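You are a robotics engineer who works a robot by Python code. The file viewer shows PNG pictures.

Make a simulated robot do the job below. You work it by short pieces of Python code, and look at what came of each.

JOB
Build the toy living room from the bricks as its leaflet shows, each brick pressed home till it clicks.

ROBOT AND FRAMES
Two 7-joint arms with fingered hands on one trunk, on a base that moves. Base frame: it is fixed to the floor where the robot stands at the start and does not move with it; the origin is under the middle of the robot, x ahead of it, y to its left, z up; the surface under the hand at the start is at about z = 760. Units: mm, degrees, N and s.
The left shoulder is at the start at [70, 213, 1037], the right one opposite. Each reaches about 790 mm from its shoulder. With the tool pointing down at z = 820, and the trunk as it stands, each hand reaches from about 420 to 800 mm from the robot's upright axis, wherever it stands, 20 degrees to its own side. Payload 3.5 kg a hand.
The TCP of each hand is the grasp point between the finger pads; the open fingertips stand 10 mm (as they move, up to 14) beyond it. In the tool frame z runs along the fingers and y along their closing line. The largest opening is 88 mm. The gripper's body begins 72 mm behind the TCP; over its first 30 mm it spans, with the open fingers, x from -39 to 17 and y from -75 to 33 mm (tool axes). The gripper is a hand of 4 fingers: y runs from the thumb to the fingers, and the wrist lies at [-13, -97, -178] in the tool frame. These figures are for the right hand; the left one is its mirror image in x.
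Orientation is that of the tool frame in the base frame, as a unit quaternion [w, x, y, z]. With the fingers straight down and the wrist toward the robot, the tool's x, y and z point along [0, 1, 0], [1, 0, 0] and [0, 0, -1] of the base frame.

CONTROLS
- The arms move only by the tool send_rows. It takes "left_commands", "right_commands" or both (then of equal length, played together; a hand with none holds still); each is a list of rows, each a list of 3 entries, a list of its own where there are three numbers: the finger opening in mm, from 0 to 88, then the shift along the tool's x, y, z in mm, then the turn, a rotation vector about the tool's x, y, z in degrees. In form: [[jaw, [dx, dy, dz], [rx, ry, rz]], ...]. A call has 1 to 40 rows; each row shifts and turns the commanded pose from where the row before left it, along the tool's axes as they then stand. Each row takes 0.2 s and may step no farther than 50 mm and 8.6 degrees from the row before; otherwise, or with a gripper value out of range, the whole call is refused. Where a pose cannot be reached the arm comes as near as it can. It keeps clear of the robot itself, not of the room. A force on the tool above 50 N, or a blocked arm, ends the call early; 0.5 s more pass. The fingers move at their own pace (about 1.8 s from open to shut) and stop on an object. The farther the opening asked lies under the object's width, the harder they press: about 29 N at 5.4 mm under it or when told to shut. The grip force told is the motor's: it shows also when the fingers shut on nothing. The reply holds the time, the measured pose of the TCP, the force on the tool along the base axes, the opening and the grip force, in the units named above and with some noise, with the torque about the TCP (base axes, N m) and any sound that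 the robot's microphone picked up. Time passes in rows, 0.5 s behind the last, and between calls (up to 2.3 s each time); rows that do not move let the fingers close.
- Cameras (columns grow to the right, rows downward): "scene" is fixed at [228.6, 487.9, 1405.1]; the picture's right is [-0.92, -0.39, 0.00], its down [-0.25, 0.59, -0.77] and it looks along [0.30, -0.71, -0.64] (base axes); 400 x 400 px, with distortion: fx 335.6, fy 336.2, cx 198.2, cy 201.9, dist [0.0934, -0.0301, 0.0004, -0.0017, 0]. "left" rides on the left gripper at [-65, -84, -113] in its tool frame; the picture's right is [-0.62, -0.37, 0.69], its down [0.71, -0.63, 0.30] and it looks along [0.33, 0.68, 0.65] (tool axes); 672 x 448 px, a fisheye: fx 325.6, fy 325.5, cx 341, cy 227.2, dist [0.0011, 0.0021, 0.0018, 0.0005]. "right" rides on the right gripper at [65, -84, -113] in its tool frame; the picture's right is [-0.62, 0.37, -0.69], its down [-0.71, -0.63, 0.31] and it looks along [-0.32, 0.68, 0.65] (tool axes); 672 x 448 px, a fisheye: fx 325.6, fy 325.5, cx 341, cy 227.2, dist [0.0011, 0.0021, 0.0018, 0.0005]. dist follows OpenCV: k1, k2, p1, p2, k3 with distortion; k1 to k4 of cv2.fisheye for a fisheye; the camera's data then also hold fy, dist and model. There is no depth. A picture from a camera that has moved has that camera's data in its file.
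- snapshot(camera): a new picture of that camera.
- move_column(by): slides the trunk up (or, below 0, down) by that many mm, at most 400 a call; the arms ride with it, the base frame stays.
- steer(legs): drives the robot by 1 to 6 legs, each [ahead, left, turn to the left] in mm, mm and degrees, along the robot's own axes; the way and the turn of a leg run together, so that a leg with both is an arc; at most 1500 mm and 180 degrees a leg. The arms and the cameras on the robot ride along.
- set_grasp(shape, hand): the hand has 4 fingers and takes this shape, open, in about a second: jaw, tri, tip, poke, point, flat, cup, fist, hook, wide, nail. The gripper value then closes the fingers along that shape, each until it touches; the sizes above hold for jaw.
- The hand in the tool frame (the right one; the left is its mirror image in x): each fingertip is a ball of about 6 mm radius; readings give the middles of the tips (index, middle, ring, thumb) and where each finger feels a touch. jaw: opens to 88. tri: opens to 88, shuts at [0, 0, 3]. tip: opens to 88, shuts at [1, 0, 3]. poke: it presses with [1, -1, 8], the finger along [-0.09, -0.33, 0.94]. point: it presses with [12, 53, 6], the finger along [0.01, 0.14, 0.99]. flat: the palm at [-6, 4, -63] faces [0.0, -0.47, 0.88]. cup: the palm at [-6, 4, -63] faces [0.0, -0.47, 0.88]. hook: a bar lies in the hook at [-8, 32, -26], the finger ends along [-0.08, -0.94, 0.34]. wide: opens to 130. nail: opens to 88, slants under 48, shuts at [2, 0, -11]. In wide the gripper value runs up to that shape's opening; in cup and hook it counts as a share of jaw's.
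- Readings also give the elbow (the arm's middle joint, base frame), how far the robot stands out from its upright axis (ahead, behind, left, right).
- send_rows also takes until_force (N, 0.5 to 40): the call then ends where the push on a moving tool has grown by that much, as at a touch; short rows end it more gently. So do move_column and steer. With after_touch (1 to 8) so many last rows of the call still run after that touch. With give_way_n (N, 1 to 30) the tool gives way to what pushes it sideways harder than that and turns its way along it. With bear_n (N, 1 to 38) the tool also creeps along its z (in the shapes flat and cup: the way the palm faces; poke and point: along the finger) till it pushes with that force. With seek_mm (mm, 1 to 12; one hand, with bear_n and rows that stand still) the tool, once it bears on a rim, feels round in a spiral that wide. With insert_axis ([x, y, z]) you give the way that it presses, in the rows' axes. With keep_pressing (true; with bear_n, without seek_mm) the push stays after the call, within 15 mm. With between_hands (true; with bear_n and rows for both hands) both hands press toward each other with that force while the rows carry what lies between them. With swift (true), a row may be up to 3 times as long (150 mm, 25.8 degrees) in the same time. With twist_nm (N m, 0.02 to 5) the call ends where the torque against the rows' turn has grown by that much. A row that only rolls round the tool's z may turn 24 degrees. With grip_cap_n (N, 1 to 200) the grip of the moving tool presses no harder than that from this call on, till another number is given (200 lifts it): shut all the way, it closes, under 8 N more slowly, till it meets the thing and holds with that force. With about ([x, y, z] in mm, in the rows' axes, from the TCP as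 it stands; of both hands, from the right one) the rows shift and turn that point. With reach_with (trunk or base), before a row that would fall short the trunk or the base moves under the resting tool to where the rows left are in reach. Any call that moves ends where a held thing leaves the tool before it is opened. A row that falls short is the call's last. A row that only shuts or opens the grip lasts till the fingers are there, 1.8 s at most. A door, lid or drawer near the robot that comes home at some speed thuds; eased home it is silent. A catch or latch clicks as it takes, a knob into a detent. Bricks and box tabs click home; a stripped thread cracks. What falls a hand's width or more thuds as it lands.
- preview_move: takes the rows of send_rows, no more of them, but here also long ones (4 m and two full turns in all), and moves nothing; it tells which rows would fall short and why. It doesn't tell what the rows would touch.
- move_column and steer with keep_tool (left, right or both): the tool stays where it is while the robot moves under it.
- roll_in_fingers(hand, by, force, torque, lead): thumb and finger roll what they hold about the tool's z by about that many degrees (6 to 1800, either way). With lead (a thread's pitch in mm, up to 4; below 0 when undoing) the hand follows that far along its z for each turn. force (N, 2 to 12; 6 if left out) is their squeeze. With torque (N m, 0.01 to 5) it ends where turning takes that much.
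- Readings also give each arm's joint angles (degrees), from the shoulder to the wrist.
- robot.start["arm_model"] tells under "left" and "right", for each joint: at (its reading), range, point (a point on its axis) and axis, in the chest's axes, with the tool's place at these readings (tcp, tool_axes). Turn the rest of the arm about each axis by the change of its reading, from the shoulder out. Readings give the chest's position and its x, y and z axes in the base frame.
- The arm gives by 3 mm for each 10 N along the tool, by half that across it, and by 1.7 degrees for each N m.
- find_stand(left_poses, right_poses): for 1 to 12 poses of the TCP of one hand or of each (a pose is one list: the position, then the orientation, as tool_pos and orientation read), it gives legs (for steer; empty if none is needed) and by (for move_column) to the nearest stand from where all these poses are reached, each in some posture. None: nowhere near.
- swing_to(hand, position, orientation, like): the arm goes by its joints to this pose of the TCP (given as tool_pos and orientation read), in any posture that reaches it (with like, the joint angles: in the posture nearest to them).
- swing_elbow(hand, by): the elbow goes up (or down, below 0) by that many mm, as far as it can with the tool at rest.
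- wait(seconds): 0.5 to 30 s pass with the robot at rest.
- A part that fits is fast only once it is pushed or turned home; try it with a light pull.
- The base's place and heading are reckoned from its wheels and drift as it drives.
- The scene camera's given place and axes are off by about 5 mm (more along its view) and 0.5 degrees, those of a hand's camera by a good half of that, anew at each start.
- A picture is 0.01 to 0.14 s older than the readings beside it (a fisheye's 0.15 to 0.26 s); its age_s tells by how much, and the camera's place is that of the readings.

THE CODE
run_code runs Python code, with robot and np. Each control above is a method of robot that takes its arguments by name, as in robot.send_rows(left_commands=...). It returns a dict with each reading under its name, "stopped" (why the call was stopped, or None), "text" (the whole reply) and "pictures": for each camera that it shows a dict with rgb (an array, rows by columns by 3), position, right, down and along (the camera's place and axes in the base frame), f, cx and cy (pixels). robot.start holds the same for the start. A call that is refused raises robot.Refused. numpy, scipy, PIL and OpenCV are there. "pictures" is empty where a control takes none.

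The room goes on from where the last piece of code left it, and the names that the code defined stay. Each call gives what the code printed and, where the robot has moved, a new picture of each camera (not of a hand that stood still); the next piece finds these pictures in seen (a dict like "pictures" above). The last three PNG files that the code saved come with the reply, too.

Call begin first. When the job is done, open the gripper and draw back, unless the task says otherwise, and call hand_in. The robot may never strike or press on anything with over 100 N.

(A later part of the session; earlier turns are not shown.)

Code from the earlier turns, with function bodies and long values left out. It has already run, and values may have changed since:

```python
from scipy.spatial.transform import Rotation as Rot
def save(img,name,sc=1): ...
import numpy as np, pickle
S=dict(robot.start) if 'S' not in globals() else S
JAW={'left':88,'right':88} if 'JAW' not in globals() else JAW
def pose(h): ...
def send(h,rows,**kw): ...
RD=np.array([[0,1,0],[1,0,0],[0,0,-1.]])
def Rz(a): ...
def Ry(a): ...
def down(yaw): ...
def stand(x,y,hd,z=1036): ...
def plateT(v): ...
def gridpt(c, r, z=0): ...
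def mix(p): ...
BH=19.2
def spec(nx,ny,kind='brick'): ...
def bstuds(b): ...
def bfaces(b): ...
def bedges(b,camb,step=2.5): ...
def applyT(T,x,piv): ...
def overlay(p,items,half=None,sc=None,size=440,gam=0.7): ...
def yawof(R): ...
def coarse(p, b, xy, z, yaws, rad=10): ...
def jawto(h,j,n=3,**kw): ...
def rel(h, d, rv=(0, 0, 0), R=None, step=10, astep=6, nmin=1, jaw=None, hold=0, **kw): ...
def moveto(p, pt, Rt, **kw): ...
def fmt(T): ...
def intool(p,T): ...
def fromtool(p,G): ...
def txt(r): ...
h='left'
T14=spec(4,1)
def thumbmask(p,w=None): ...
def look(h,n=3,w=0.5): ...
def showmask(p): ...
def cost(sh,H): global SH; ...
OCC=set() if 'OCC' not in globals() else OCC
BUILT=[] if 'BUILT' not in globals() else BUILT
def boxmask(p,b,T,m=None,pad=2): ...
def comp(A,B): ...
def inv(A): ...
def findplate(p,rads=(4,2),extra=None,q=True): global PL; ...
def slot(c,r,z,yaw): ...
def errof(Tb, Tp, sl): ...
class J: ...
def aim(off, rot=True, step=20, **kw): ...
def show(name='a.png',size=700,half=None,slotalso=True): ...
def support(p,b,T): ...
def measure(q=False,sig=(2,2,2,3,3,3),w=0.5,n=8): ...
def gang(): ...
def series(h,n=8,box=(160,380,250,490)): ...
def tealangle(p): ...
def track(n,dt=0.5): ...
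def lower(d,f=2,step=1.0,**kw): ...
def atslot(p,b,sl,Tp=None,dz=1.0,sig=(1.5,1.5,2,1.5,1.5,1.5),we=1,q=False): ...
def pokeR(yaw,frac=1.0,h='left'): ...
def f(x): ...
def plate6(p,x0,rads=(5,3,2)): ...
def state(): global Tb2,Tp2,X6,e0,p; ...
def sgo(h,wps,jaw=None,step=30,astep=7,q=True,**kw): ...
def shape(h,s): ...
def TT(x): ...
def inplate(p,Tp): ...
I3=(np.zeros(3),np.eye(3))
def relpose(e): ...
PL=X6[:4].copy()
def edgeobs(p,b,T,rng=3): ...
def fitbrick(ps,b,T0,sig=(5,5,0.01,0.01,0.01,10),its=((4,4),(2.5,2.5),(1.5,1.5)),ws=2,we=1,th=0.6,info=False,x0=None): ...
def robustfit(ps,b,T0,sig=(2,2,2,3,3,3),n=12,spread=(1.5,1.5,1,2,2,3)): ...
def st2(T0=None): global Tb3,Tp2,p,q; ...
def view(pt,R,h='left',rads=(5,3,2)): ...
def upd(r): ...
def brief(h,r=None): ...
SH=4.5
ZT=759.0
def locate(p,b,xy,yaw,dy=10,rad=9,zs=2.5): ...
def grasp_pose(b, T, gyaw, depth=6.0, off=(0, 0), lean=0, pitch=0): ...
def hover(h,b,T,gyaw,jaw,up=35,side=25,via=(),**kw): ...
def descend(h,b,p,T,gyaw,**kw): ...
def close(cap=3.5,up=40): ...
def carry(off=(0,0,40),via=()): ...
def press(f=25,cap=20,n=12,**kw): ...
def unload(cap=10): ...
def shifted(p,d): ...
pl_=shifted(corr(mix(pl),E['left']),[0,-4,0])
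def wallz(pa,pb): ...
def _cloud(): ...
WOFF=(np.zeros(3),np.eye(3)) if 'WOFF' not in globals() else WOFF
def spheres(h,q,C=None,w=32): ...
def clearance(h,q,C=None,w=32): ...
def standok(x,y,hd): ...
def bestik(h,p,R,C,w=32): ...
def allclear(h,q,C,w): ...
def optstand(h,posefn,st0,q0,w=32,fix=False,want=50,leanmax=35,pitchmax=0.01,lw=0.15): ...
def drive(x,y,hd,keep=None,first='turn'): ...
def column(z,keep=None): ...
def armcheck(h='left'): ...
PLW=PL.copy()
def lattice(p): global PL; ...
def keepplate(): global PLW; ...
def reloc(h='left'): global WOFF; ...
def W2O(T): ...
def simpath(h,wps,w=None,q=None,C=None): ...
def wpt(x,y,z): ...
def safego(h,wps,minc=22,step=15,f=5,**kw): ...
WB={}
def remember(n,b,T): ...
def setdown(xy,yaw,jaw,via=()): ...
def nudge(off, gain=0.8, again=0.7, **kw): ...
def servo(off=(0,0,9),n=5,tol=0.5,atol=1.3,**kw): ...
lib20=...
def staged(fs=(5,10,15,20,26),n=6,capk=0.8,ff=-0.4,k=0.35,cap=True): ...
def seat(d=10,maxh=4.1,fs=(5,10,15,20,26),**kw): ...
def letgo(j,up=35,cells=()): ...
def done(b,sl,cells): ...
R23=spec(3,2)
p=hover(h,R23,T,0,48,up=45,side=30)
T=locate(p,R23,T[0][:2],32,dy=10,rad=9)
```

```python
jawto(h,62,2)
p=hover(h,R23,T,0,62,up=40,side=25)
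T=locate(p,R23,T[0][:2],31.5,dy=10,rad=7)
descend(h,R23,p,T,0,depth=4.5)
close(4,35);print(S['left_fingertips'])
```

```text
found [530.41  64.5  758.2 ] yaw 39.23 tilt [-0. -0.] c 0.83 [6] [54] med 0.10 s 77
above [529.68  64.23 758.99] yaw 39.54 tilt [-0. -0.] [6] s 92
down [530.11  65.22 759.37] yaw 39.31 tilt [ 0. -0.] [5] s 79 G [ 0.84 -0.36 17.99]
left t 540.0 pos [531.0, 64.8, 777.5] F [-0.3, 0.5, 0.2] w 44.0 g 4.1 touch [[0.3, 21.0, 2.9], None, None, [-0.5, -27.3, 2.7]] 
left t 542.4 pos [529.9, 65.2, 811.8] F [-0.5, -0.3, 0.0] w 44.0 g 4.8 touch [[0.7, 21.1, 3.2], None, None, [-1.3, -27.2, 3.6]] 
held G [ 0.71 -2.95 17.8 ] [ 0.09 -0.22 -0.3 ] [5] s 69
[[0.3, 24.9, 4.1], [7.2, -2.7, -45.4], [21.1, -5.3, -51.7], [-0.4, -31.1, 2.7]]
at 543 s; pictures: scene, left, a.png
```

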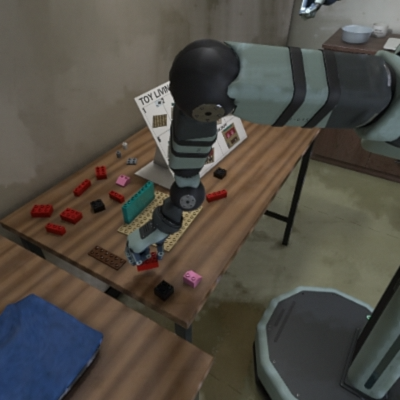

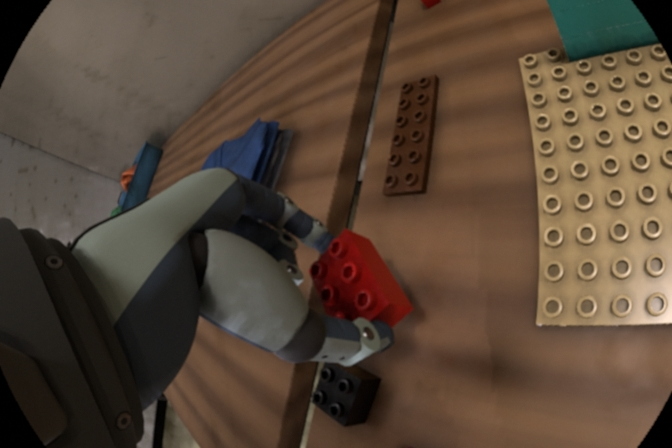

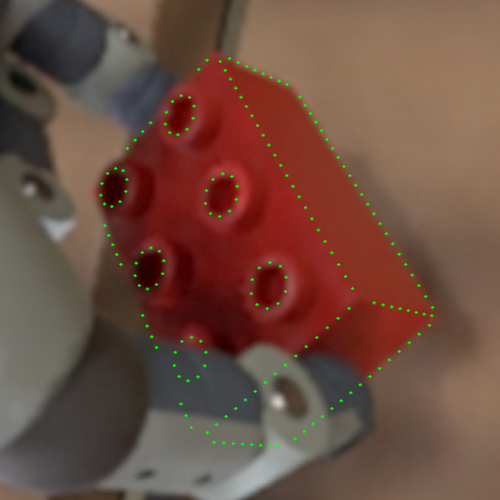

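```python
lib21=r'''
def tilted(sl,piv,rv,h0=3.3):
    # piv in plate axes from the slot's centre; the brick is raised by h0 and turned about it
    dR=Rot.from_rotvec(np.radians(rv)).as_matrix();c=sl[0]+np.array([piv[0],piv[1],h0])
    return c+dR@(sl[0]+[0,0,h0]-c),dR@sl[1]
'''
open('lib21.py','w').write(lib21);exec(lib21)
SL=slot(2.5,3,0,0);J.sl=tilted(SL,(-16,0),(0,-10,0))
carry((-15,0,45),via=[([545,10,860],down(15))]);measure(n=4)
aim([-8,0,15]);measure(n=4)
nudge([-2,0,5],1,1);measure(n=4)
print(servo((-0.3,0,4.5)))
show(size=600);armcheck();print(S['left_touch'])
```

```text
err [-10.35  -0.69  45.96] [-0.22  0.2   0.96] | G [ 0.37 -2.93 17.73] [0.02 0.01 0.45] ns [5] [65] med 0.12 s 73 np 84
err [-7.21 -0.36 15.01] [-0.08 -0.26  0.06] | G [ 0.45 -2.66 17.98] [-0.12 -0.22  0.54] ns [5] [65] med 0.12 s 71 np 72
err [-1.76 -0.85  4.82] [ 0.11 -0.42  0.  ] | G [ 0.48 -2.62 17.93] [ 0.05 -0.35  0.46] ns [5] [66] med 0.12 s 71 np 70
err [-1.19  0.26  5.42] [ 0.32 -0.02 -0.44] | G [ 0.71 -2.81 17.8 ] [ 0.36 -0.45 -0.06] ns [5] [66] med 0.11 s 68 np 71
err [-0.19  0.57  4.14] [ 0.3  -0.04 -0.47] | G [ 0.76 -2.67 17.95] [ 0.35 -0.5  -0.08] ns [5] [65] med 0.10 s 68 np 67
err [ 0.08 -0.    4.72] [-0.25  0.22  0.05] | G [ 0.81 -2.69 17.95] [ 0.43 -0.45 -0.09] ns [5] [66] med 0.10 s 69 np 67
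True
left [101.4, 34.8, 19.9, 97.2, 1.8, 37.8, -33.3] leaf cam 151 wall fing 313 low palm 80
[[-1.1, 20.6, 2.5], None, None, [-0.1, -27.1, 3.2]]
at 552 s; pictures: scene, left, a.png
```

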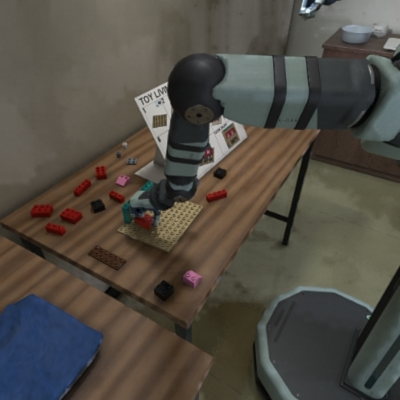

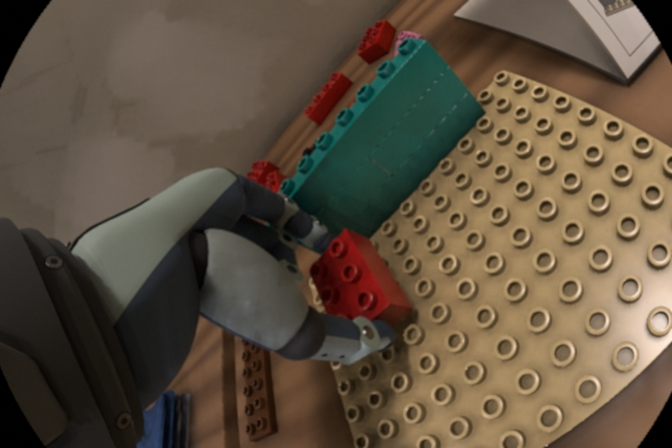

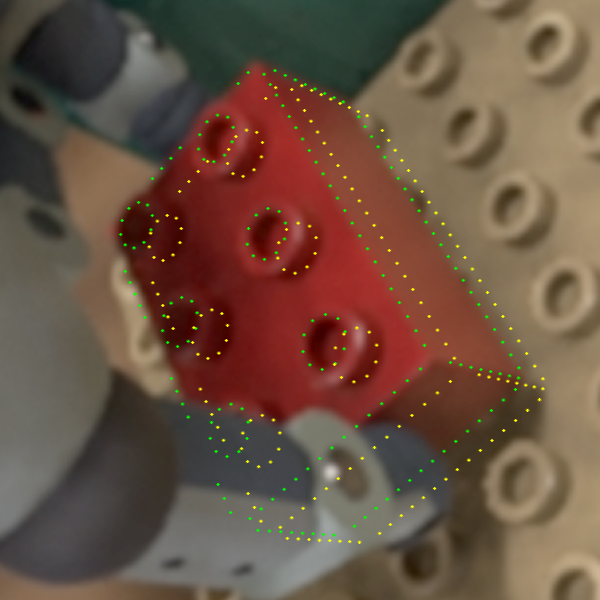

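```python
rel(h,[-0.3,0,0])
r=lower(8,1.8);measure(n=4);print('vs seat',errof(J.Tb,J.Tp,SL),PL)
```

```text
left t 554.9 pos [612.2, -68.7, 788.9] F [0.7, 1.0, 0.4] w 44.8 g 3.7 touch [[0.4, 21.4, 2.3], None, None, [0.5, -26.3, 2.5]] STOP stopped in row 7 (left hand): the force 
err [ 0.65  0.4  -0.44] [0.77 0.3  0.16] | G [ 1.05 -2.62 17.86] [ 1.51 -0.41  0.19] ns [5] [65] med 0.09 s 70 np 66
vs seat (array([0.41, 0.4 , 5.64]), array([ 0.79, -9.7 ,  0.1 ])) [ 584.61 -115.24  770.37   -3.49]
at 555 s; pictures: scene, left
```

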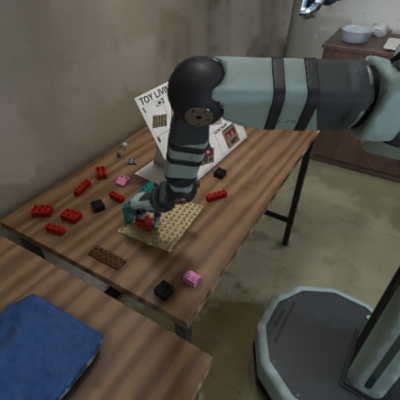

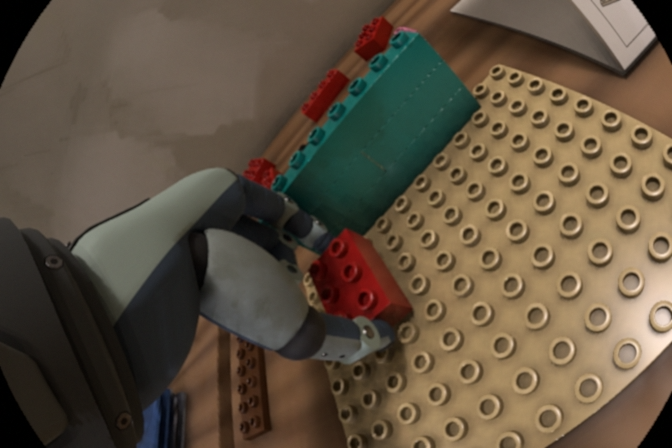

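```python
def swing(piv,rv,n=5,push=0.0,f=4):
    h=J.h;a,A=J.p['tool'];P=comp(J.Tp,(SL[0]+np.array([piv[0],piv[1],3.0]),np.eye(3)))[0]
    w=A.T@J.Tp[1]@np.array(rv,float)/n;d=A.T@[0,0,-push/n]
    r=send(h,[[JAW[h],[float(v) for v in d],[float(v) for v in w]]]*n,about=[float(v) for v in A.T@(P-a)],until_force=f);brief(h,r);return r
swing((-16,0),(0,5,0),push=0.8);measure(n=3);print('vs seat',errof(J.Tb,J.Tp,SL),PL)
r=jawto(h,0,3,grip_cap_n=1);brief(h,r);print(S['left_fingertips'])
measure(n=3);print('vs seat',errof(J.Tb,J.Tp,SL),PL)
```

```text
left t 556.7 pos [614.1, -70.2, 787.0] F [-0.7, 0.8, 1.4] w 44.8 g 3.8 touch [[-0.5, 20.8, 2.5], None, None, [0.2, -25.7, 3.4]] 
err [ 0.91  0.43 -2.18] [ 1.17  5.26 -0.1 ] | G [ 1.37 -2.5  17.73] [ 1.54 -0.26 -0.12] ns [4] [66] med 0.09 s 70 np 65
vs seat (array([0.67, 0.43, 3.9 ]), array([ 1.16, -4.74, -0.2 ])) [ 584.33 -115.6   770.36   -3.58]
left t 558.3 pos [614.3, -70.5, 786.6] F [0.7, 0.4, 1.1] w 42.6 g 1.3 touch [[1.5, 21.8, 2.3], None, None, [-0.1, -26.4, 2.1]] 
[[0.6, 25.6, 4.0], [7.4, -3.6, -42.2], [20.9, -4.9, -50.0], [0.4, -32.3, 1.8]]
err [ 0.86  0.42 -2.51] [ 1.16  6.78 -0.01] | G [ 1.34 -2.73 17.64] [1.53 1.27 0.01] ns [5] [65] med 0.10 s 69 np 65
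vs seat (array([0.61, 0.42, 3.57]), array([ 1.15, -3.22, -0.11])) [ 584.28 -115.61  770.48   -3.54]
at 559 s; pictures: scene, left
```

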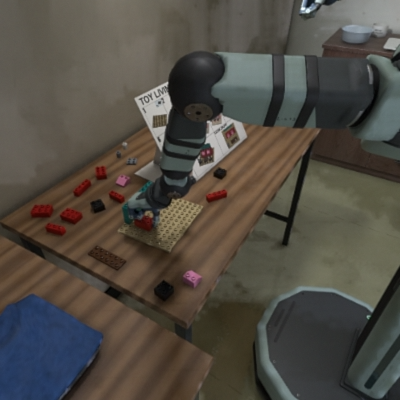

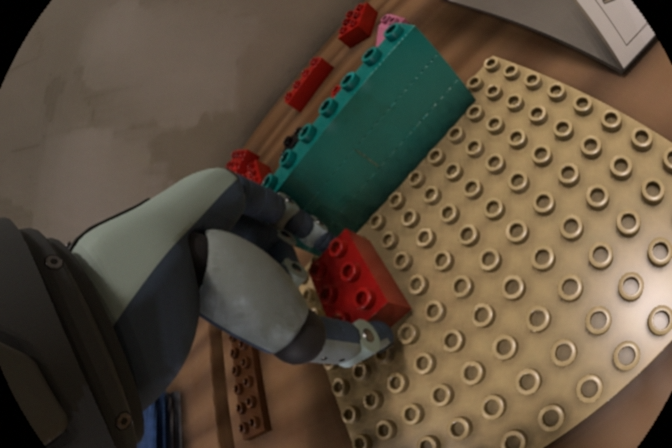

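```python
def release(j,back=2.0,up=30):
    h=J.h
    r=send(h,[[JAW[h],[0,-back*0.5,0],[0,0,0]],[j,[0,-back*0.5,0],[0,0,0]]]+[[j,[0,0,0],[0,0,0]]]*2);brief(h,r);print(S[h+'_fingertips'])
    r=rel(h,[0,0,12],step=2);brief(h,r);rel(h,[-4,0,up-12],step=6)
def check(sl=None,b=None,dz=3.0,sig=(2,2,2,3,3,3),n=4,save_=True):
    sl=sl or SL;b=b or J.b
    p=look(J.h);Tp,npl=findplate(p,extra=(b,comp(plateT(PL),sl)));q=inplate(p,Tp)
    T,I=robustfit([q],b,(sl[0]+[0,0,dz],sl[1]),sig=sig,n=n);e=errof(T,I3,sl);print('check',e[0],e[1],I['ns'],'s %.0f'%I['s'],'np',npl,'PL',PL)
    J.p,J.Tp,J.Tb=p,Tp,comp(Tp,T)
    if save_: save(overlay(q,[(b,T)],size=450),'a.png')
    return e
release(52)
e=check()
```

```text
left t 560.0 pos [611.3, -69.5, 785.0] F [-0.3, -0.1, 0.6] w 52.3 g 0.0 touch None 
[[0.0, 31.3, 4.2], [5.9, -2.8, -42.2], [20.7, -6.2, -48.2], [0.0, -35.5, 2.1]]
left t 561.7 pos [613.7, -69.4, 799.2] F [-0.1, -0.2, -0.2] w 53.7 g 0.0 touch None 
check [0.72 0.41 3.23] [ 0.76 -3.34  0.02] [5] s 92 np 74 PL [ 586.59 -114.84  769.5    -4.04]
at 563 s; pictures: scene, left, a.png
```

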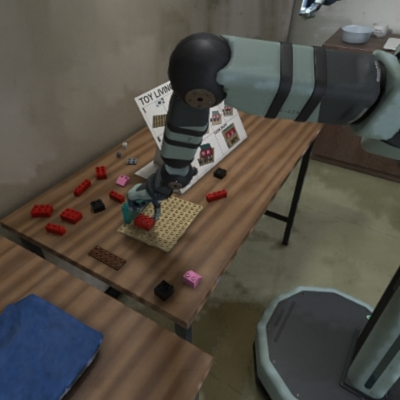

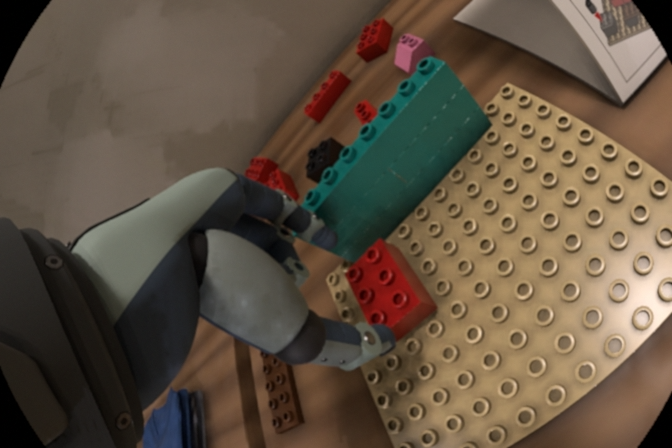

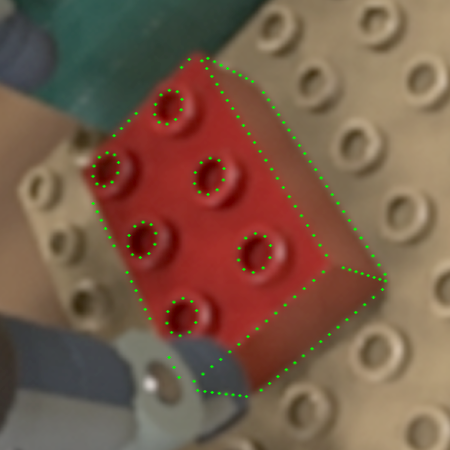

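```python
lib22=r'''
def topress(c,yaw,w=3,up=22,via=(),lean=0,h='left'):
    # c: point on the stud tops, plate frame; yaw in the plate frame
    T=plateT(PL);R=T[1]@Rz(yaw)@RD@Ry(lean);X=T[0]+T[1]@np.array(c,float)
    sgo(h,list(via)+[(X+[0,0,up+25]-R@[0,-1,9.5],R)],jaw=w,grip_cap_n=4);sgo(h,[(X+[0,0,up]-R@[0,-1,9.5],R)],step=10,until_force=3)
    p=look(h);Tp,n=findplate(p,extra=(J.b,comp(T,SL)));J.p,J.Tp=p,Tp
    ft=np.array(S[h+'_fingertips']);R=Tp[1]@Rz(yaw)@RD@Ry(lean);X=Tp[0]+Tp[1]@np.array(c,float)
    r=moveto(p,X+[0,0,4]-R@[0,-1,9.5],R,step=6,until_force=2.5)
    if not r['stopped']: r=rel(h,[0,0,-9],step=1,until_force=2)
    brief(h,r);print(ft[0],ft[3],S[h+'_fingertips'])
def liftoff(up=30):
    h=J.h;R=pose(h)[1];r=send(h,[[JAW[h],[0,0,0],[0,0,0]]]*8,bear_n=1.2,insert_axis=[float(v) for v in R.T@[0,0,-1.]]);r=rel(h,[0,0,7],step=1.5);brief(h,r)
    if S.get(h+'_touch'): print('STILL TOUCHING');return False
    rel(h,[0,0,up-7],step=8);return True
'''
open('lib22.py','w').write(lib22);exec(lib22)
rel(h,[-10,0,30],step=15)
topress(SL[0]+[0.5,0,BH+SH+3.2],-90,w=4,via=[([600,-60,870],down(-50))])
p=look(h);save(overlay(inplate(p,findplate(p)[0]),[(J.b,(SL[0]+[0,0,3],SL[1]))],size=500,half=70),'a.png');armcheck()
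```

```text
left t 572.2 pos [616.4, -70.6, 804.0] F [-0.1, 0.8, 0.4] w 3.1 g 0.2 touch None STOP stopped in row 3 (left hand): the force 
[-0.5  7.9  4.4] [ 0.2 -8.4  2.6] [[-0.5, 7.9, 4.4], [6.8, -3.3, -38.8], [20.8, -5.8, -46.0], [0.2, -8.4, 2.6]]
left [89.2, 30.8, 17.4, 49.1, -28.4, -51.9, -92.1] leaf palm 131 wall wrist 317 low palm 87
at 573 s; pictures: scene, left, a.png
```

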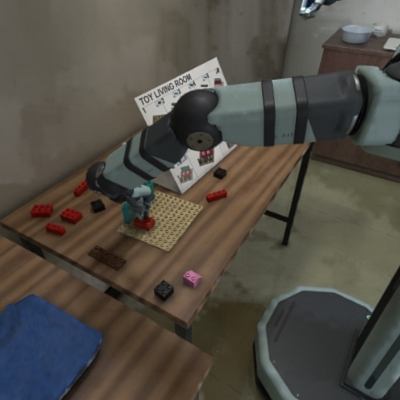

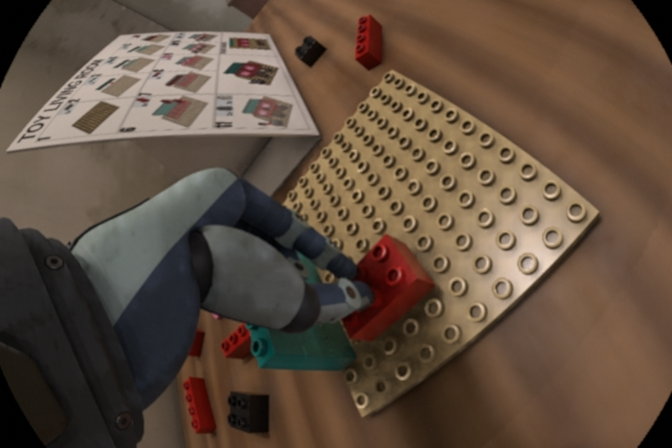

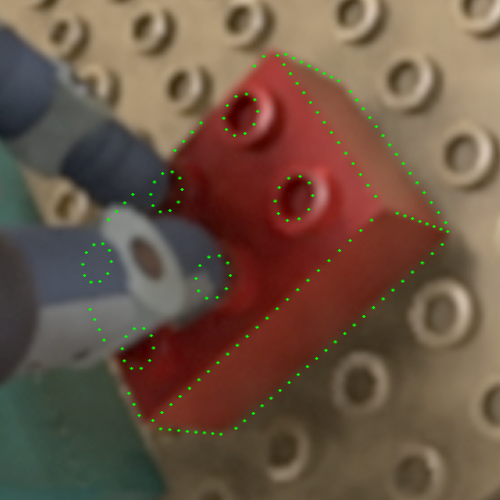

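```python
def pstaged(fs,n=6,k=0.3):
    h=J.h
    for f in fs:
        F=np.array(S.get(h+'_mean force',[0,0,0])) if f!=fs[0] else np.zeros(3);R=pose(h)[1];d=np.clip(F*[1,1,0]*k,-1,1)
        rows=[[JAW[h],[float(v) for v in R.T@d/2],[0,0,0]]]*2+[[JAW[h],[0,0,0],[0,0,0]]]*(n-2)
        r=send(h,rows,bear_n=f,insert_axis=[float(v) for v in R.T@[0,0,-1.]]);brief(h,r);ft=S[h+'_fingertips']
        if 'click' in r['text']: return True
        if abs(ft[0][0]-ft[3][0])>6: print('tips crossing',ft);return False
    return False
ok=pstaged((5,10,14,18,22));print(ok,S['left_fingertips'])
p=look(h);save(overlay(inplate(p,findplate(p)[0]),[(J.b,SL)],size=500,half=70),'a.png')
```

```text
left t 574.5 pos [616.3, -71.0, 803.7] F [-1.0, 0.1, 5.2] w 5.9 g 0.0 touch [[-3.0, 8.8, 10.6], None, None, None] 
left t 575.9 pos [616.3, -71.4, 803.5] F [-1.0, 0.0, 10.5] w 4.2 g 0.1 touch [[-2.8, 9.2, 9.9], None, None, [-1.9, -12.2, 9.9]] 
left t 577.6 pos [617.5, -71.1, 801.1] F [0.9, -0.3, 10.8] w 0.7 g 0.0 touch [None, None, None, [-2.7, -13.6, 11.6]] 
left t 579.0 pos [616.1, -71.9, 799.7] F [0.1, 0.0, 16.3] w 7.3 g 4.4 touch [[-2.1, 6.6, 8.9], None, None, [-3.7, -11.3, 9.4]] 
  >> t=580.4 heard: click
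left t 580.4 pos [616.7, -72.6, 798.8] F [-0.8, -0.1, 22.4] w 8.3 g 3.7 touch [[-2.2, 8.7, 8.7], None, None, [-3.3, -7.6, 7.7]] 
True [[-1.2, 8.0, 4.3], [6.7, -3.0, -45.9], [21.2, -4.2, -51.6], [-1.0, -6.6, 1.1]]
at 581 s; pictures: scene, left, a.png
```

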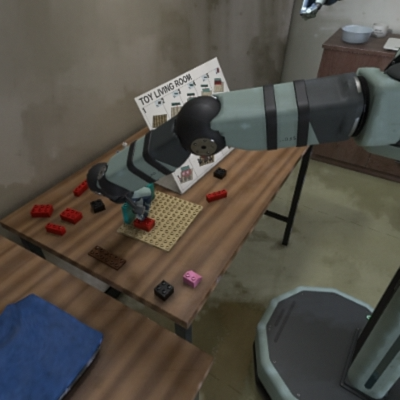

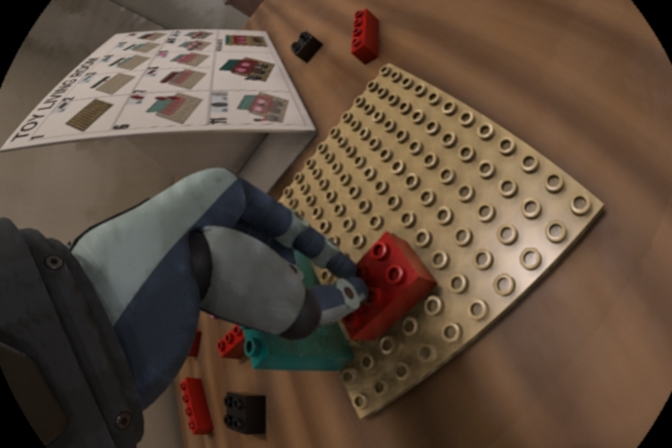

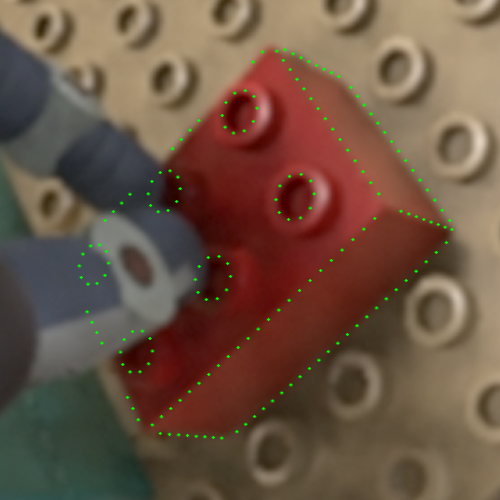

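```python
def cells(c0,c1,r0,r1): return [(c,r) for c in range(c0,c1+1) for r in range(r0,r1+1)]
if liftoff():
    e=check(dz=0,save_=False);done(J.b,SL,cells(2,3,2,4))
    sgo(h,[([620,-40,900],down(-40))],jaw=62)
    p=look(h);findplate(p);keepplate()
    # far bricks from the earlier survey picture
    for n,b,xy,yw in [('r23a',R23,(822,-20),0),('r23b',R23,(905,-3),22),('r23c',R23,(868,-222),-42),('r13a',spec(3,1),(825,40),0),('r13b',spec(3,1),(755,-140),-10),('r14far',T14,(876,-134),90),('blackfar',spec(2,2),(782,-83),-33),('pinkfar',spec(2,2,'slope'),(783,-214),-98)]:
        T=locate(pl_,b,xy,yw,dy=12,rad=8,zs=1);WB[n]=(b,T)
    save(overlay(pl_,[WB[n] for n in('r14far','r23a','r23b','r23c','r13a','r13b','blackfar','pinkfar')],size=900,half=125),'a.png')
```

```text
>> t=582.3 stopped in row 5 (left hand): the held thing left the tool; the commanded pose is now the measured one
left t 583.6 pos [615.7, -69.0, 804.0] F [-0.2, -0.2, 0.7] w 6.2 g 3.7 touch None 
few plate studs 7
check [-2.26 -1.88 -0.67] [ 0.48 -0.08  1.  ] [1] s 38 np 0 PL [ 586.37 -115.22  770.35   -4.01]
few plate studs 1
found [816.13 -18.64 758.89] yaw -1.29 tilt [-0. -0.] c 0.53 [1] [56] med 0.09 s 50
found [901.71  -3.26 759.17] yaw 23.82 tilt [-0. -0.] c 0.54 [6] [91] med 0.19 s 71
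found [ 865.55 -220.92  758.63] yaw -48.84 tilt [ 0. -0.] c 0.59 [6] [100] med 0.22 s 87
found [819.25  36.56 758.81] yaw -1.82 tilt [-0.  0.] c 0.25 [1] [59] med 0.30 s 27
found [ 751.02 -138.    758.87] yaw -11.76 tilt [-0. -0.] c 0.68 [1] [38] med 0.09 s 34
found [ 883.35 -135.27  759.53] yaw 91.95 tilt [-0.  0.] c 0.29 [0] [71] med 0.34 s 25
found [776.01 -81.7  758.83] yaw -33.60 tilt [-0. -0.] c 0.40 [1] [47] med 0.09 s 28
found [ 778.96 -213.51  758.5 ] yaw -99.41 tilt [-0. -0.] c 0.49 [2] [80] med 0.31 s 36
at 588 s; pictures: scene, left, a.png
```

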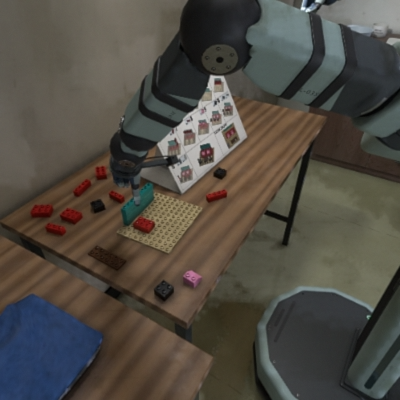

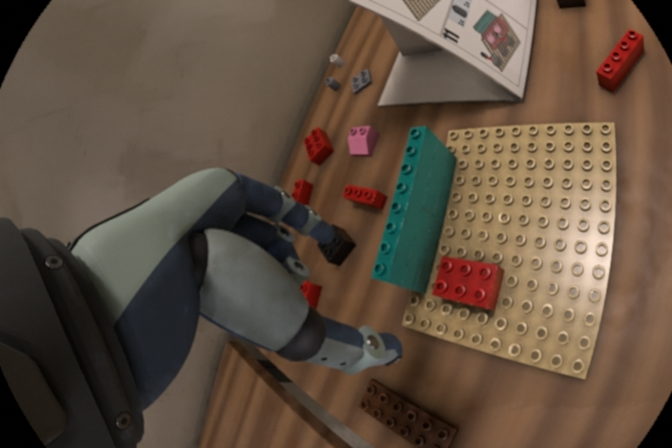

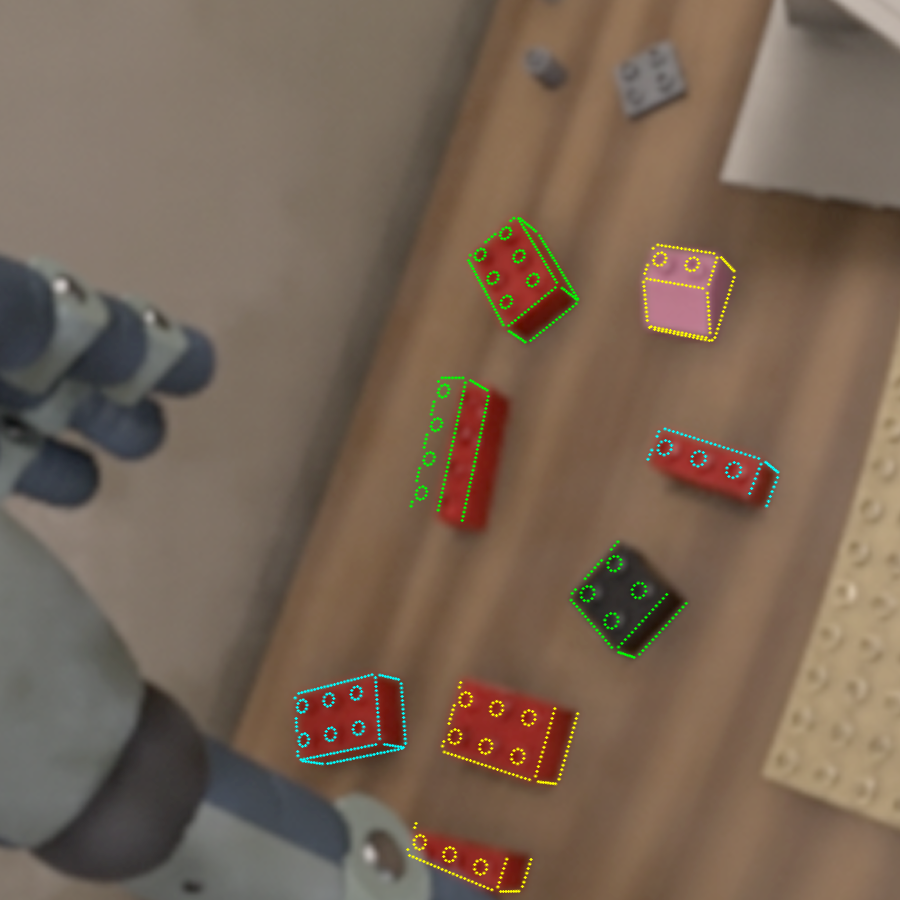

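```python
src=open('lib8.py').read().replace("if len(o)<8: print('few plate studs',len(o)); return plateT(PL),0","""if len(o)<15:
            if rads[0]<8:
                print('plate lost, wide search');findplate(p,(8,8,6,4),extra);lattice(p);return findplate(p,(8,3,2),extra,q)
            raise RuntimeError('few plate studs %d'%len(o))""")
i=src.index('def measure');j=src.index('def aim');src=src[:i]+src[j:]
src=src.replace("class J: pass","if 'J' not in globals():\n    class J: pass")
open('lib8.py','w').write(src);exec(src)
old=PL.copy();Tp,n=findplate(p,q=False);print(PL-old);keepplate();print(PLW)
q=inplate(p,Tp)
for b,sl in BUILT[-2:]:
    T,I=robustfit([q],b,sl,sig=(2,2,2,1,1,2),n=2);print(errof(T,I3,sl),I['s'])
WB['r14far']=(T14,(np.array([869,-133,ZT]),Rz(92)))
save(overlay(q,[BUILT[-1],BUILT[-2]],size=500,half=130),'a.png')
```

```text
plate lost, wide search
plate 88 [ 584.27 -109.19  769.35   -3.49    0.15    0.16] 0.139
[-2.08  6.01 -1.14  0.51]
[ 584.79 -106.88  769.22   -3.4 ]
(array([0.  , 0.24, 0.26]), array([ 0.17, -0.34,  0.23])) 93.86894262153605
(array([ 0.24,  0.17, -0.78]), array([ 0.18, -0.11, -0.03])) 75.61511507067799
at 588 s; pictures: a.png
```

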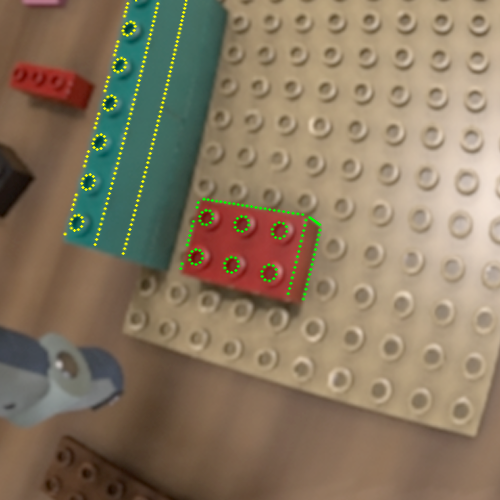

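```python
R13=spec(3,1);B22=spec(2,2);SLP=spec(2,2,'slope')
poses={n:grasp_pose(*WB[n],g) for n,g in (('r23a',0),('r23b',0),('r23c',0),('r13a',0),('r13b',0),('r14far',180),('blackfar',0),('pinkfar',90))}
Tw=plateT(PLW)
for n,c,r_,yaw,pi in (('p45',4.5,3,0,10),('p89',8.5,3,0,10),('pr45',4.5,3,-90,0),('pr89',8.5,3,-90,0),('p10',10,3,0,0),('b14',7.5,2,-90,10)):
    poses[n]=(comp(Tw,(gridpt(c,r_,25),np.eye(3)))[0],Tw[1]@Rz(yaw)@Ry(-pi)@RD)
Wsave=WOFF;WOFF=I3
for st in [(180,-280,-10,1200),(200,-260,-20,1200),(230,-260,-10,1200),(230,-260,-20,1250),(200,-230,-20,1150)]:
    C=stand(*st);out={}
    for n,(pt,R) in poses.items():
        c,q,t=bestik('left',pt,R,C,50);out[n]=(round(c),None if q is None else round(q[3]))
    print(st,round(standok(*st[:3])),out)
WOFF=Wsave
```

```text
(180, -280, -10, 1200) 193 {'r23a': (30, 73), 'r23b': (30, 27), 'r23c': (30, 26), 'r13a': (30, 67), 'r13b': (30, 92), 'r14far': (-999, None), 'blackfar': (30, 79), 'pinkfar': (-21, 79), 'p45': (52, 125), 'p89': (52, 125), 'pr45': (49, 99), 'pr89': (26, 103), 'p10': (46, 122), 'b14': (48, 93)}
(200, -260, -20, 1200) 155 {'r23a': (30, 88), 'r23b': (30, 60), 'r23c': (30, 59), 'r13a': (30, 83), 'r13b': (30, 104), 'r14far': (-999, None), 'blackfar': (30, 93), 'pinkfar': (-21, 93), 'p45': (52, 132), 'p89': (52, 131), 'pr45': (49, 111), 'pr89': (26, 114), 'p10': (46, 128), 'b14': (48, 105)}
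(230, -260, -10, 1200) 146 {'r23a': (30, 88), 'r23b': (30, 59), 'r23c': (30, 57), 'r13a': (30, 84), 'r13b': (30, 103), 'r14far': (-999, None), 'blackfar': (30, 93), 'pinkfar': (-21, 90), 'p45': (52, 132), 'p89': (52, 130), 'pr45': (49, 111), 'pr89': (26, 114), 'p10': (46, 126), 'b14': (48, 105)}
(230, -260, -20, 1250) 125 {'r23a': (30, 86), 'r23b': (30, 60), 'r23c': (30, 59), 'r13a': (30, 81), 'r13b': (30, 101), 'r14far': (-999, None), 'blackfar': (30, 90), 'pinkfar': (-21, 92), 'p45': (52, 125), 'p89': (52, 124), 'pr45': (49, 107), 'pr89': (26, 111), 'p10': (46, 125), 'b14': (48, 101)}
(200, -230, -20, 1150) 159 {'r23a': (30, 97), 'r23b': (30, 71), 'r23c': (30, 67), 'r13a': (30, 93), 'r13b': (30, 111), 'r14far': (30, 29), 'blackfar': (30, 101), 'pinkfar': (-21, 96), 'p45': (-999, None), 'p89': (-999, None), 'pr45': (49, 118), 'pr89': (26, 121), 'p10': (46, 136), 'b14': (48, 114)}
at 588 s; pictures: none, as the robot has not moved
```

```python
sgo(h,[([700,-30,900],down(-15))])
tg=W2O((np.array([215,-255,0.]),Rz(-20)))
drive(tg[0][0],tg[0][1],yawof(tg[1]),'left');armcheck();armcheck('right')
sgo(h,[([640,-30,900],down(-30))])
p=reloc();print(S['left_elbow'])
T=W2O(WB['r23a'][1])
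p=hover(h,R23,T,0,62,up=45,side=25,via=[([740,-10,890],down(-10))])
T=locate(p,R23,T[0][:2],yawof(T[1]),dy=8,rad=8);save(overlay(p,[(R23,T)],size=400),'b.png');armcheck()
```

```text
at [212.6, -254.1, -20.3] None [701.4, -30.7, 904.2] [490.1, -758.0, 1147.8]
left [160.9, 55.9, -27.4, 132.3, 3.5, 27.0, -54.2] leaf cam 189 wall fing 215 low palm 183
right [161.0, 30.7, -52.5, 99.3, -69.3, -32.2, 4.5] leaf fing 191 wall fing 330 low upper 383
reloc 85 [ 586.22 -110.28  770.39   -3.49] d [ 1.43 -3.4   1.17 -0.09]
[510.4, 122.4, 1350.2]
found [818.49 -23.39 758.48] yaw -2.20 tilt [-0. -0.] c 0.86 [6] [55] med 0.12 s 77
left [117.5, 45.5, -4.8, 98.1, -2.8, 21.7, -30.1] leaf cam 177 wall fing 105 low palm 100
at 600 s; pictures: scene, right, left, b.png
```

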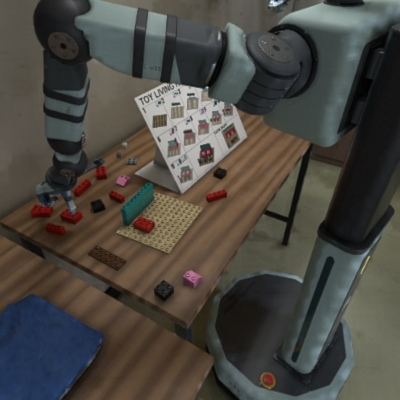

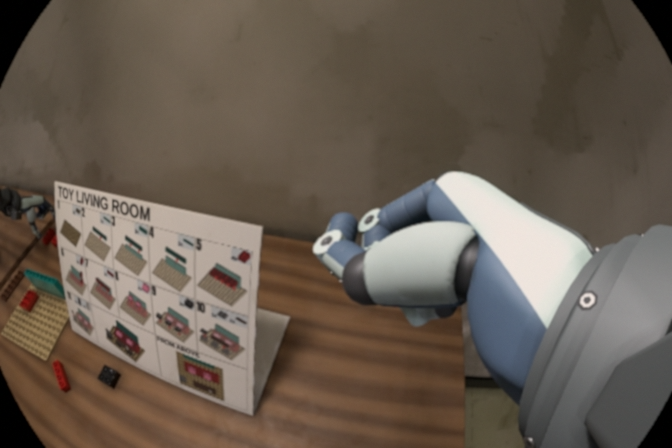

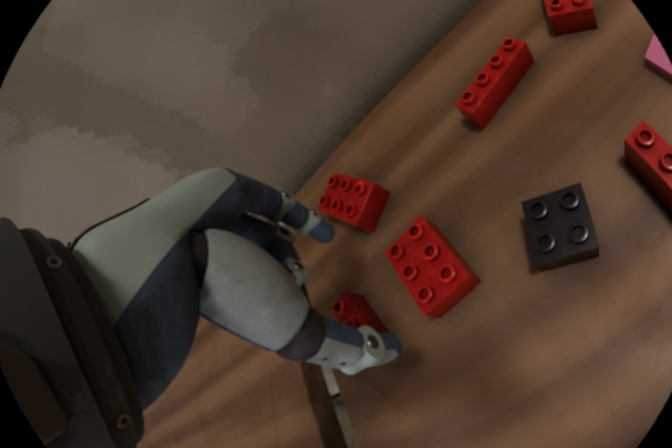

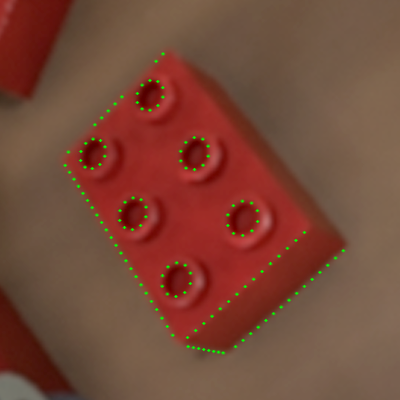

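```python
descend(h,R23,p,T,0,depth=4.5)
close(4,35)
def tiltin(c,via):
    global SL
    SL=slot(c,3,0,0);J.sl=tilted(SL,(-16,0),(0,-10,0))
    carry((-15,-3,50),via=via);measure(n=4)
    aim([-8,-3,24]);measure(n=4)
    nudge([-2,-2.2,6],1,1);measure(n=4)
    ok=servo((-0.5,-0.5,4.5));show(size=500);armcheck();print(ok,S['left_touch'],PL);return ok
tiltin(4.5,[([800,-30,890],down(-4)),([620,-90,890],down(-4))])
```

```text
above [818.24 -21.38 758.57] yaw -2.21 tilt [-0. -0.] [6] s 93
down [818.08 -22.25 757.44] yaw -2.29 tilt [-0. -0.] [6] s 81 G [-0.52  0.09 18.42]
left t 606.0 pos [818.3, -21.7, 775.8] F [0.6, -0.3, -0.4] w 44.5 g 3.4 touch [[-0.2, 19.3, 3.1], None, None, [0.5, -28.5, 2.9]] 
left t 608.6 pos [818.9, -21.4, 812.3] F [0.0, 0.1, -1.0] w 44.5 g 3.9 touch [[0.2, 19.1, 3.5], None, None, [0.3, -28.1, 2.6]] 
held G [-1.14 -4.33 18.27] [-0.02 -0.27  0.22] [5] s 72
Traceback (most recent call last):
  File "code104", line 11, in <module>
    tiltin(4.5,[([800,-30,890],down(-4)),([620,-90,890],down(-4))])
    ~~~~~~^^^^^^^^^^^^^^^^^^^^^^^^^^^^^^^^^^^^^^^^^^^^^^^^^^^^^^^^^
  File "code104", line 7, in tiltin
    carry((-15,-3,50),via=via);measure(n=4)
    ~~~~~^^^^^^^^^^^^^^^^^^^^^
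RuntimeError: left hand would fall short: row 6, 8 (row 6: joint 4 at its end (1 is at the shoulder); short by 27.0 mm and 0.0 degrees; the last pose is in reach with the trunk moved by 50.0 mm; with reach_with the robot looks for a place from which the rows are in reach)
left fingertips at the last pose, as now bent (base frame): [[621.0, -97.0, 841.0], [588.0, -88.0, 885.0], [586.0, -74.0, 890.0], [566.0, -94
at 609 s; pictures: scene, left, a.png
```

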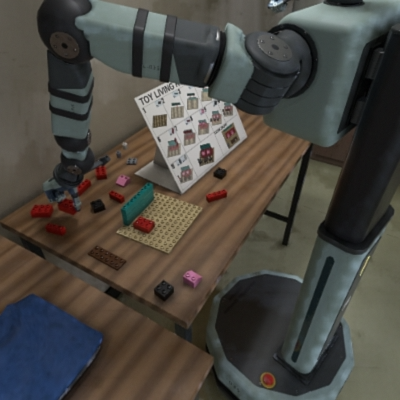

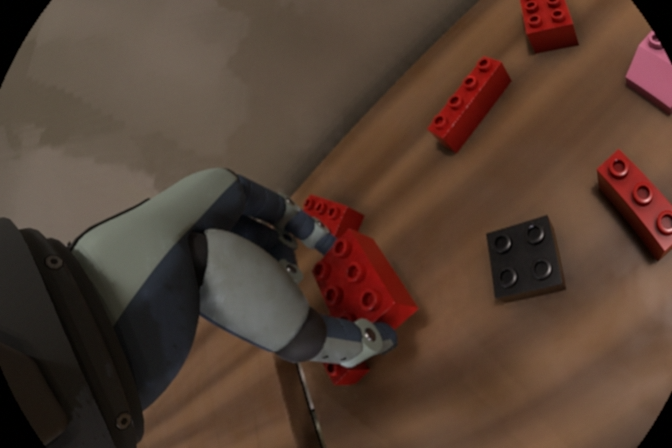

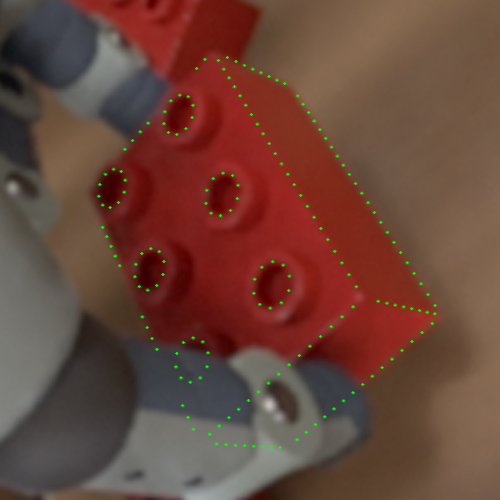

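```python
column(1260)
tiltin(4.5,[([780,-40,880],down(-4)),([630,-90,880],down(-4))])
```

```text
chest [219.1, -258.0, 1258.3] None
err [-18.67  -2.65  52.22] [0.62 0.39 0.02] | G [-2.17 -4.55 18.35] [0.13 0.08 0.24] ns [4] [66] med 0.11 s 70 np 76
err [-7.79 -2.26 23.34] [0.11 0.02 0.07] | G [-2.18 -4.54 18.3 ] [ 0.14 -0.04  0.25] ns [5] [69] med 0.11 s 73 np 64
err [-0.56 -2.47  5.69] [ 0.73 -0.12 -0.86] | G [-1.49 -4.46 18.55] [ 0.62 -0.18 -0.8 ] ns [5] [68] med 0.09 s 74 np 61
err [-0.68 -0.59  3.65] [-0.6   0.14  0.27] | G [-1.79 -4.44 18.56] [ 0.3  -0.07 -0.15] ns [5] [68] med 0.11 s 73 np 59
left [11.7, 63.0, 87.7, 119.2, -64.9, 50.7, -126.9] leaf cam 138 wall fing 314 low palm 78
True [[-0.2, 18.9, 2.7], None, None, [0.4, -28.7, 3.0]] [ 585.9  -109.61  770.1    -3.51]
at 619 s; pictures: scene, right, left, a.png
```

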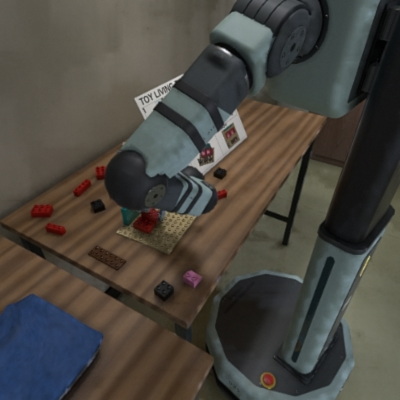

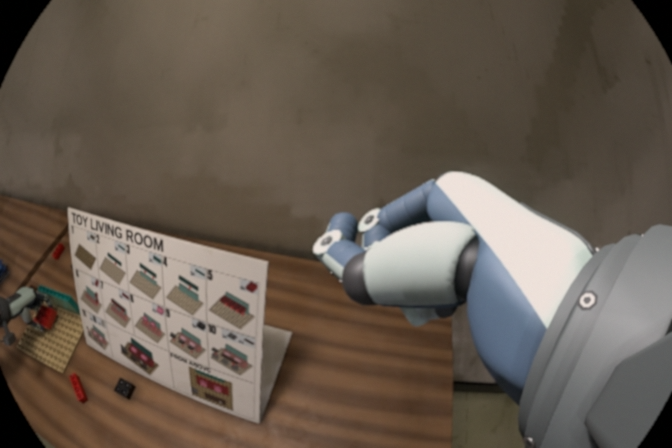

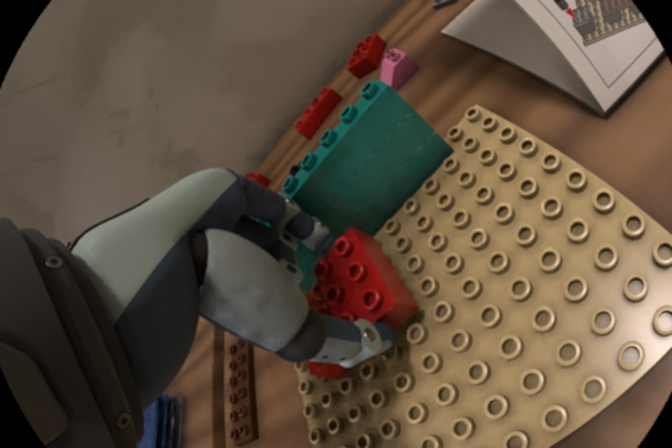

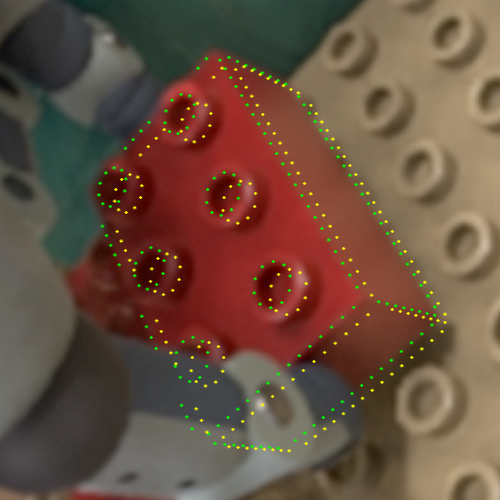

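```python
def finish_tilt(piv=(-16,0),rv=(0,5,0),j=52,target=(0.2,0.1)):
    d=np.array([target[0],target[1],0])-J.e[0]*[1,1,0];rel(h,J.Tp[1]@d)
    r=lower(8,1.8);measure(n=4);e=J.e
    if e[0][2]>0.7 or np.abs(e[0][:2]).max()>1.3 or np.abs(e[1]).max()>3: print('not engaged');show(size=500);return False
    swing(piv,rv,push=0.8);measure(n=3);print('vs seat',errof(J.Tb,J.Tp,SL),PL)
    r=jawto(h,0,3,grip_cap_n=1)
    release(j);e=check();return e
e=finish_tilt()
```

```text
left t 621.4 pos [612.4, -94.4, 789.5] F [0.7, -0.4, -0.8] w 44.7 g 4.1 touch [[0.3, 19.4, 2.8], None, None, [0.0, -28.4, 3.1]] STOP stopped in row 8 (left hand): the force 
err [ 0.81  0.57 -0.01] [3.53 0.77 0.87] | G [-0.69 -4.21 18.23] [ 4.53  0.56 -0.13] ns [5] [67] med 0.09 s 78 np 59
not engaged
at 622 s; pictures: scene, left, a.png
```

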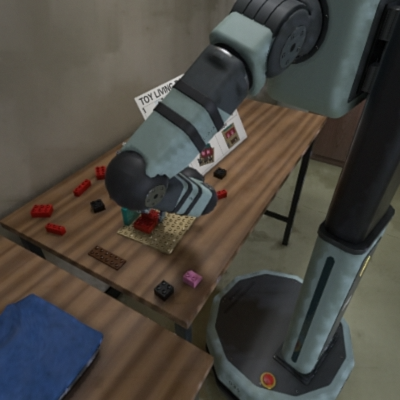

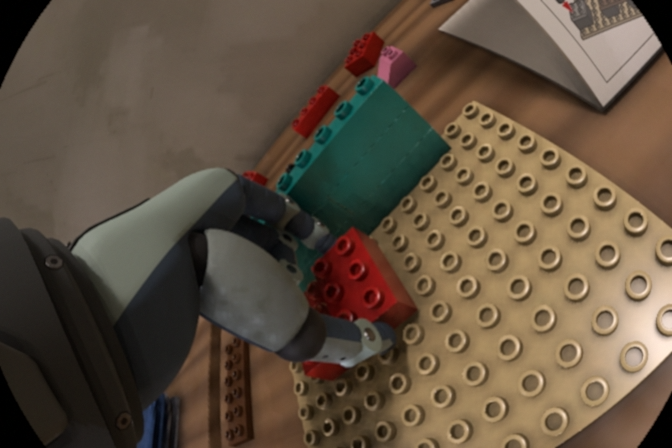

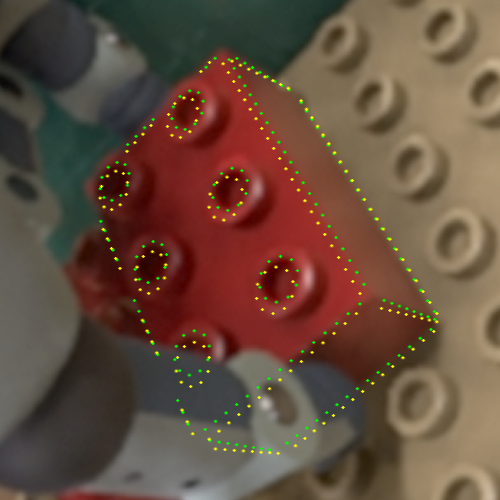

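```python
swing((-16,0),(-2.5,4,-0.4),push=0.6);measure(n=4);print('vs seat',errof(J.Tb,J.Tp,SL),PL)
show(size=500)
```

```text
left t 623.9 pos [613.4, -93.2, 786.9] F [-1.5, 0.6, 2.2] w 44.7 g 4.0 touch [[-0.1, 19.2, 3.4], None, None, [-1.3, -27.7, 2.5]] 
err [ 0.95  0.5  -2.16] [0.38 5.44 0.36] | G [-1.11 -4.8  17.44] [ 3.94  1.52 -0.07] ns [5] [69] med 0.10 s 76 np 59
vs seat (array([0.7 , 0.5 , 3.92]), array([ 0.41, -4.56,  0.32])) [ 584.75 -110.13  770.33   -3.35]
at 624 s; pictures: scene, left, a.png
```

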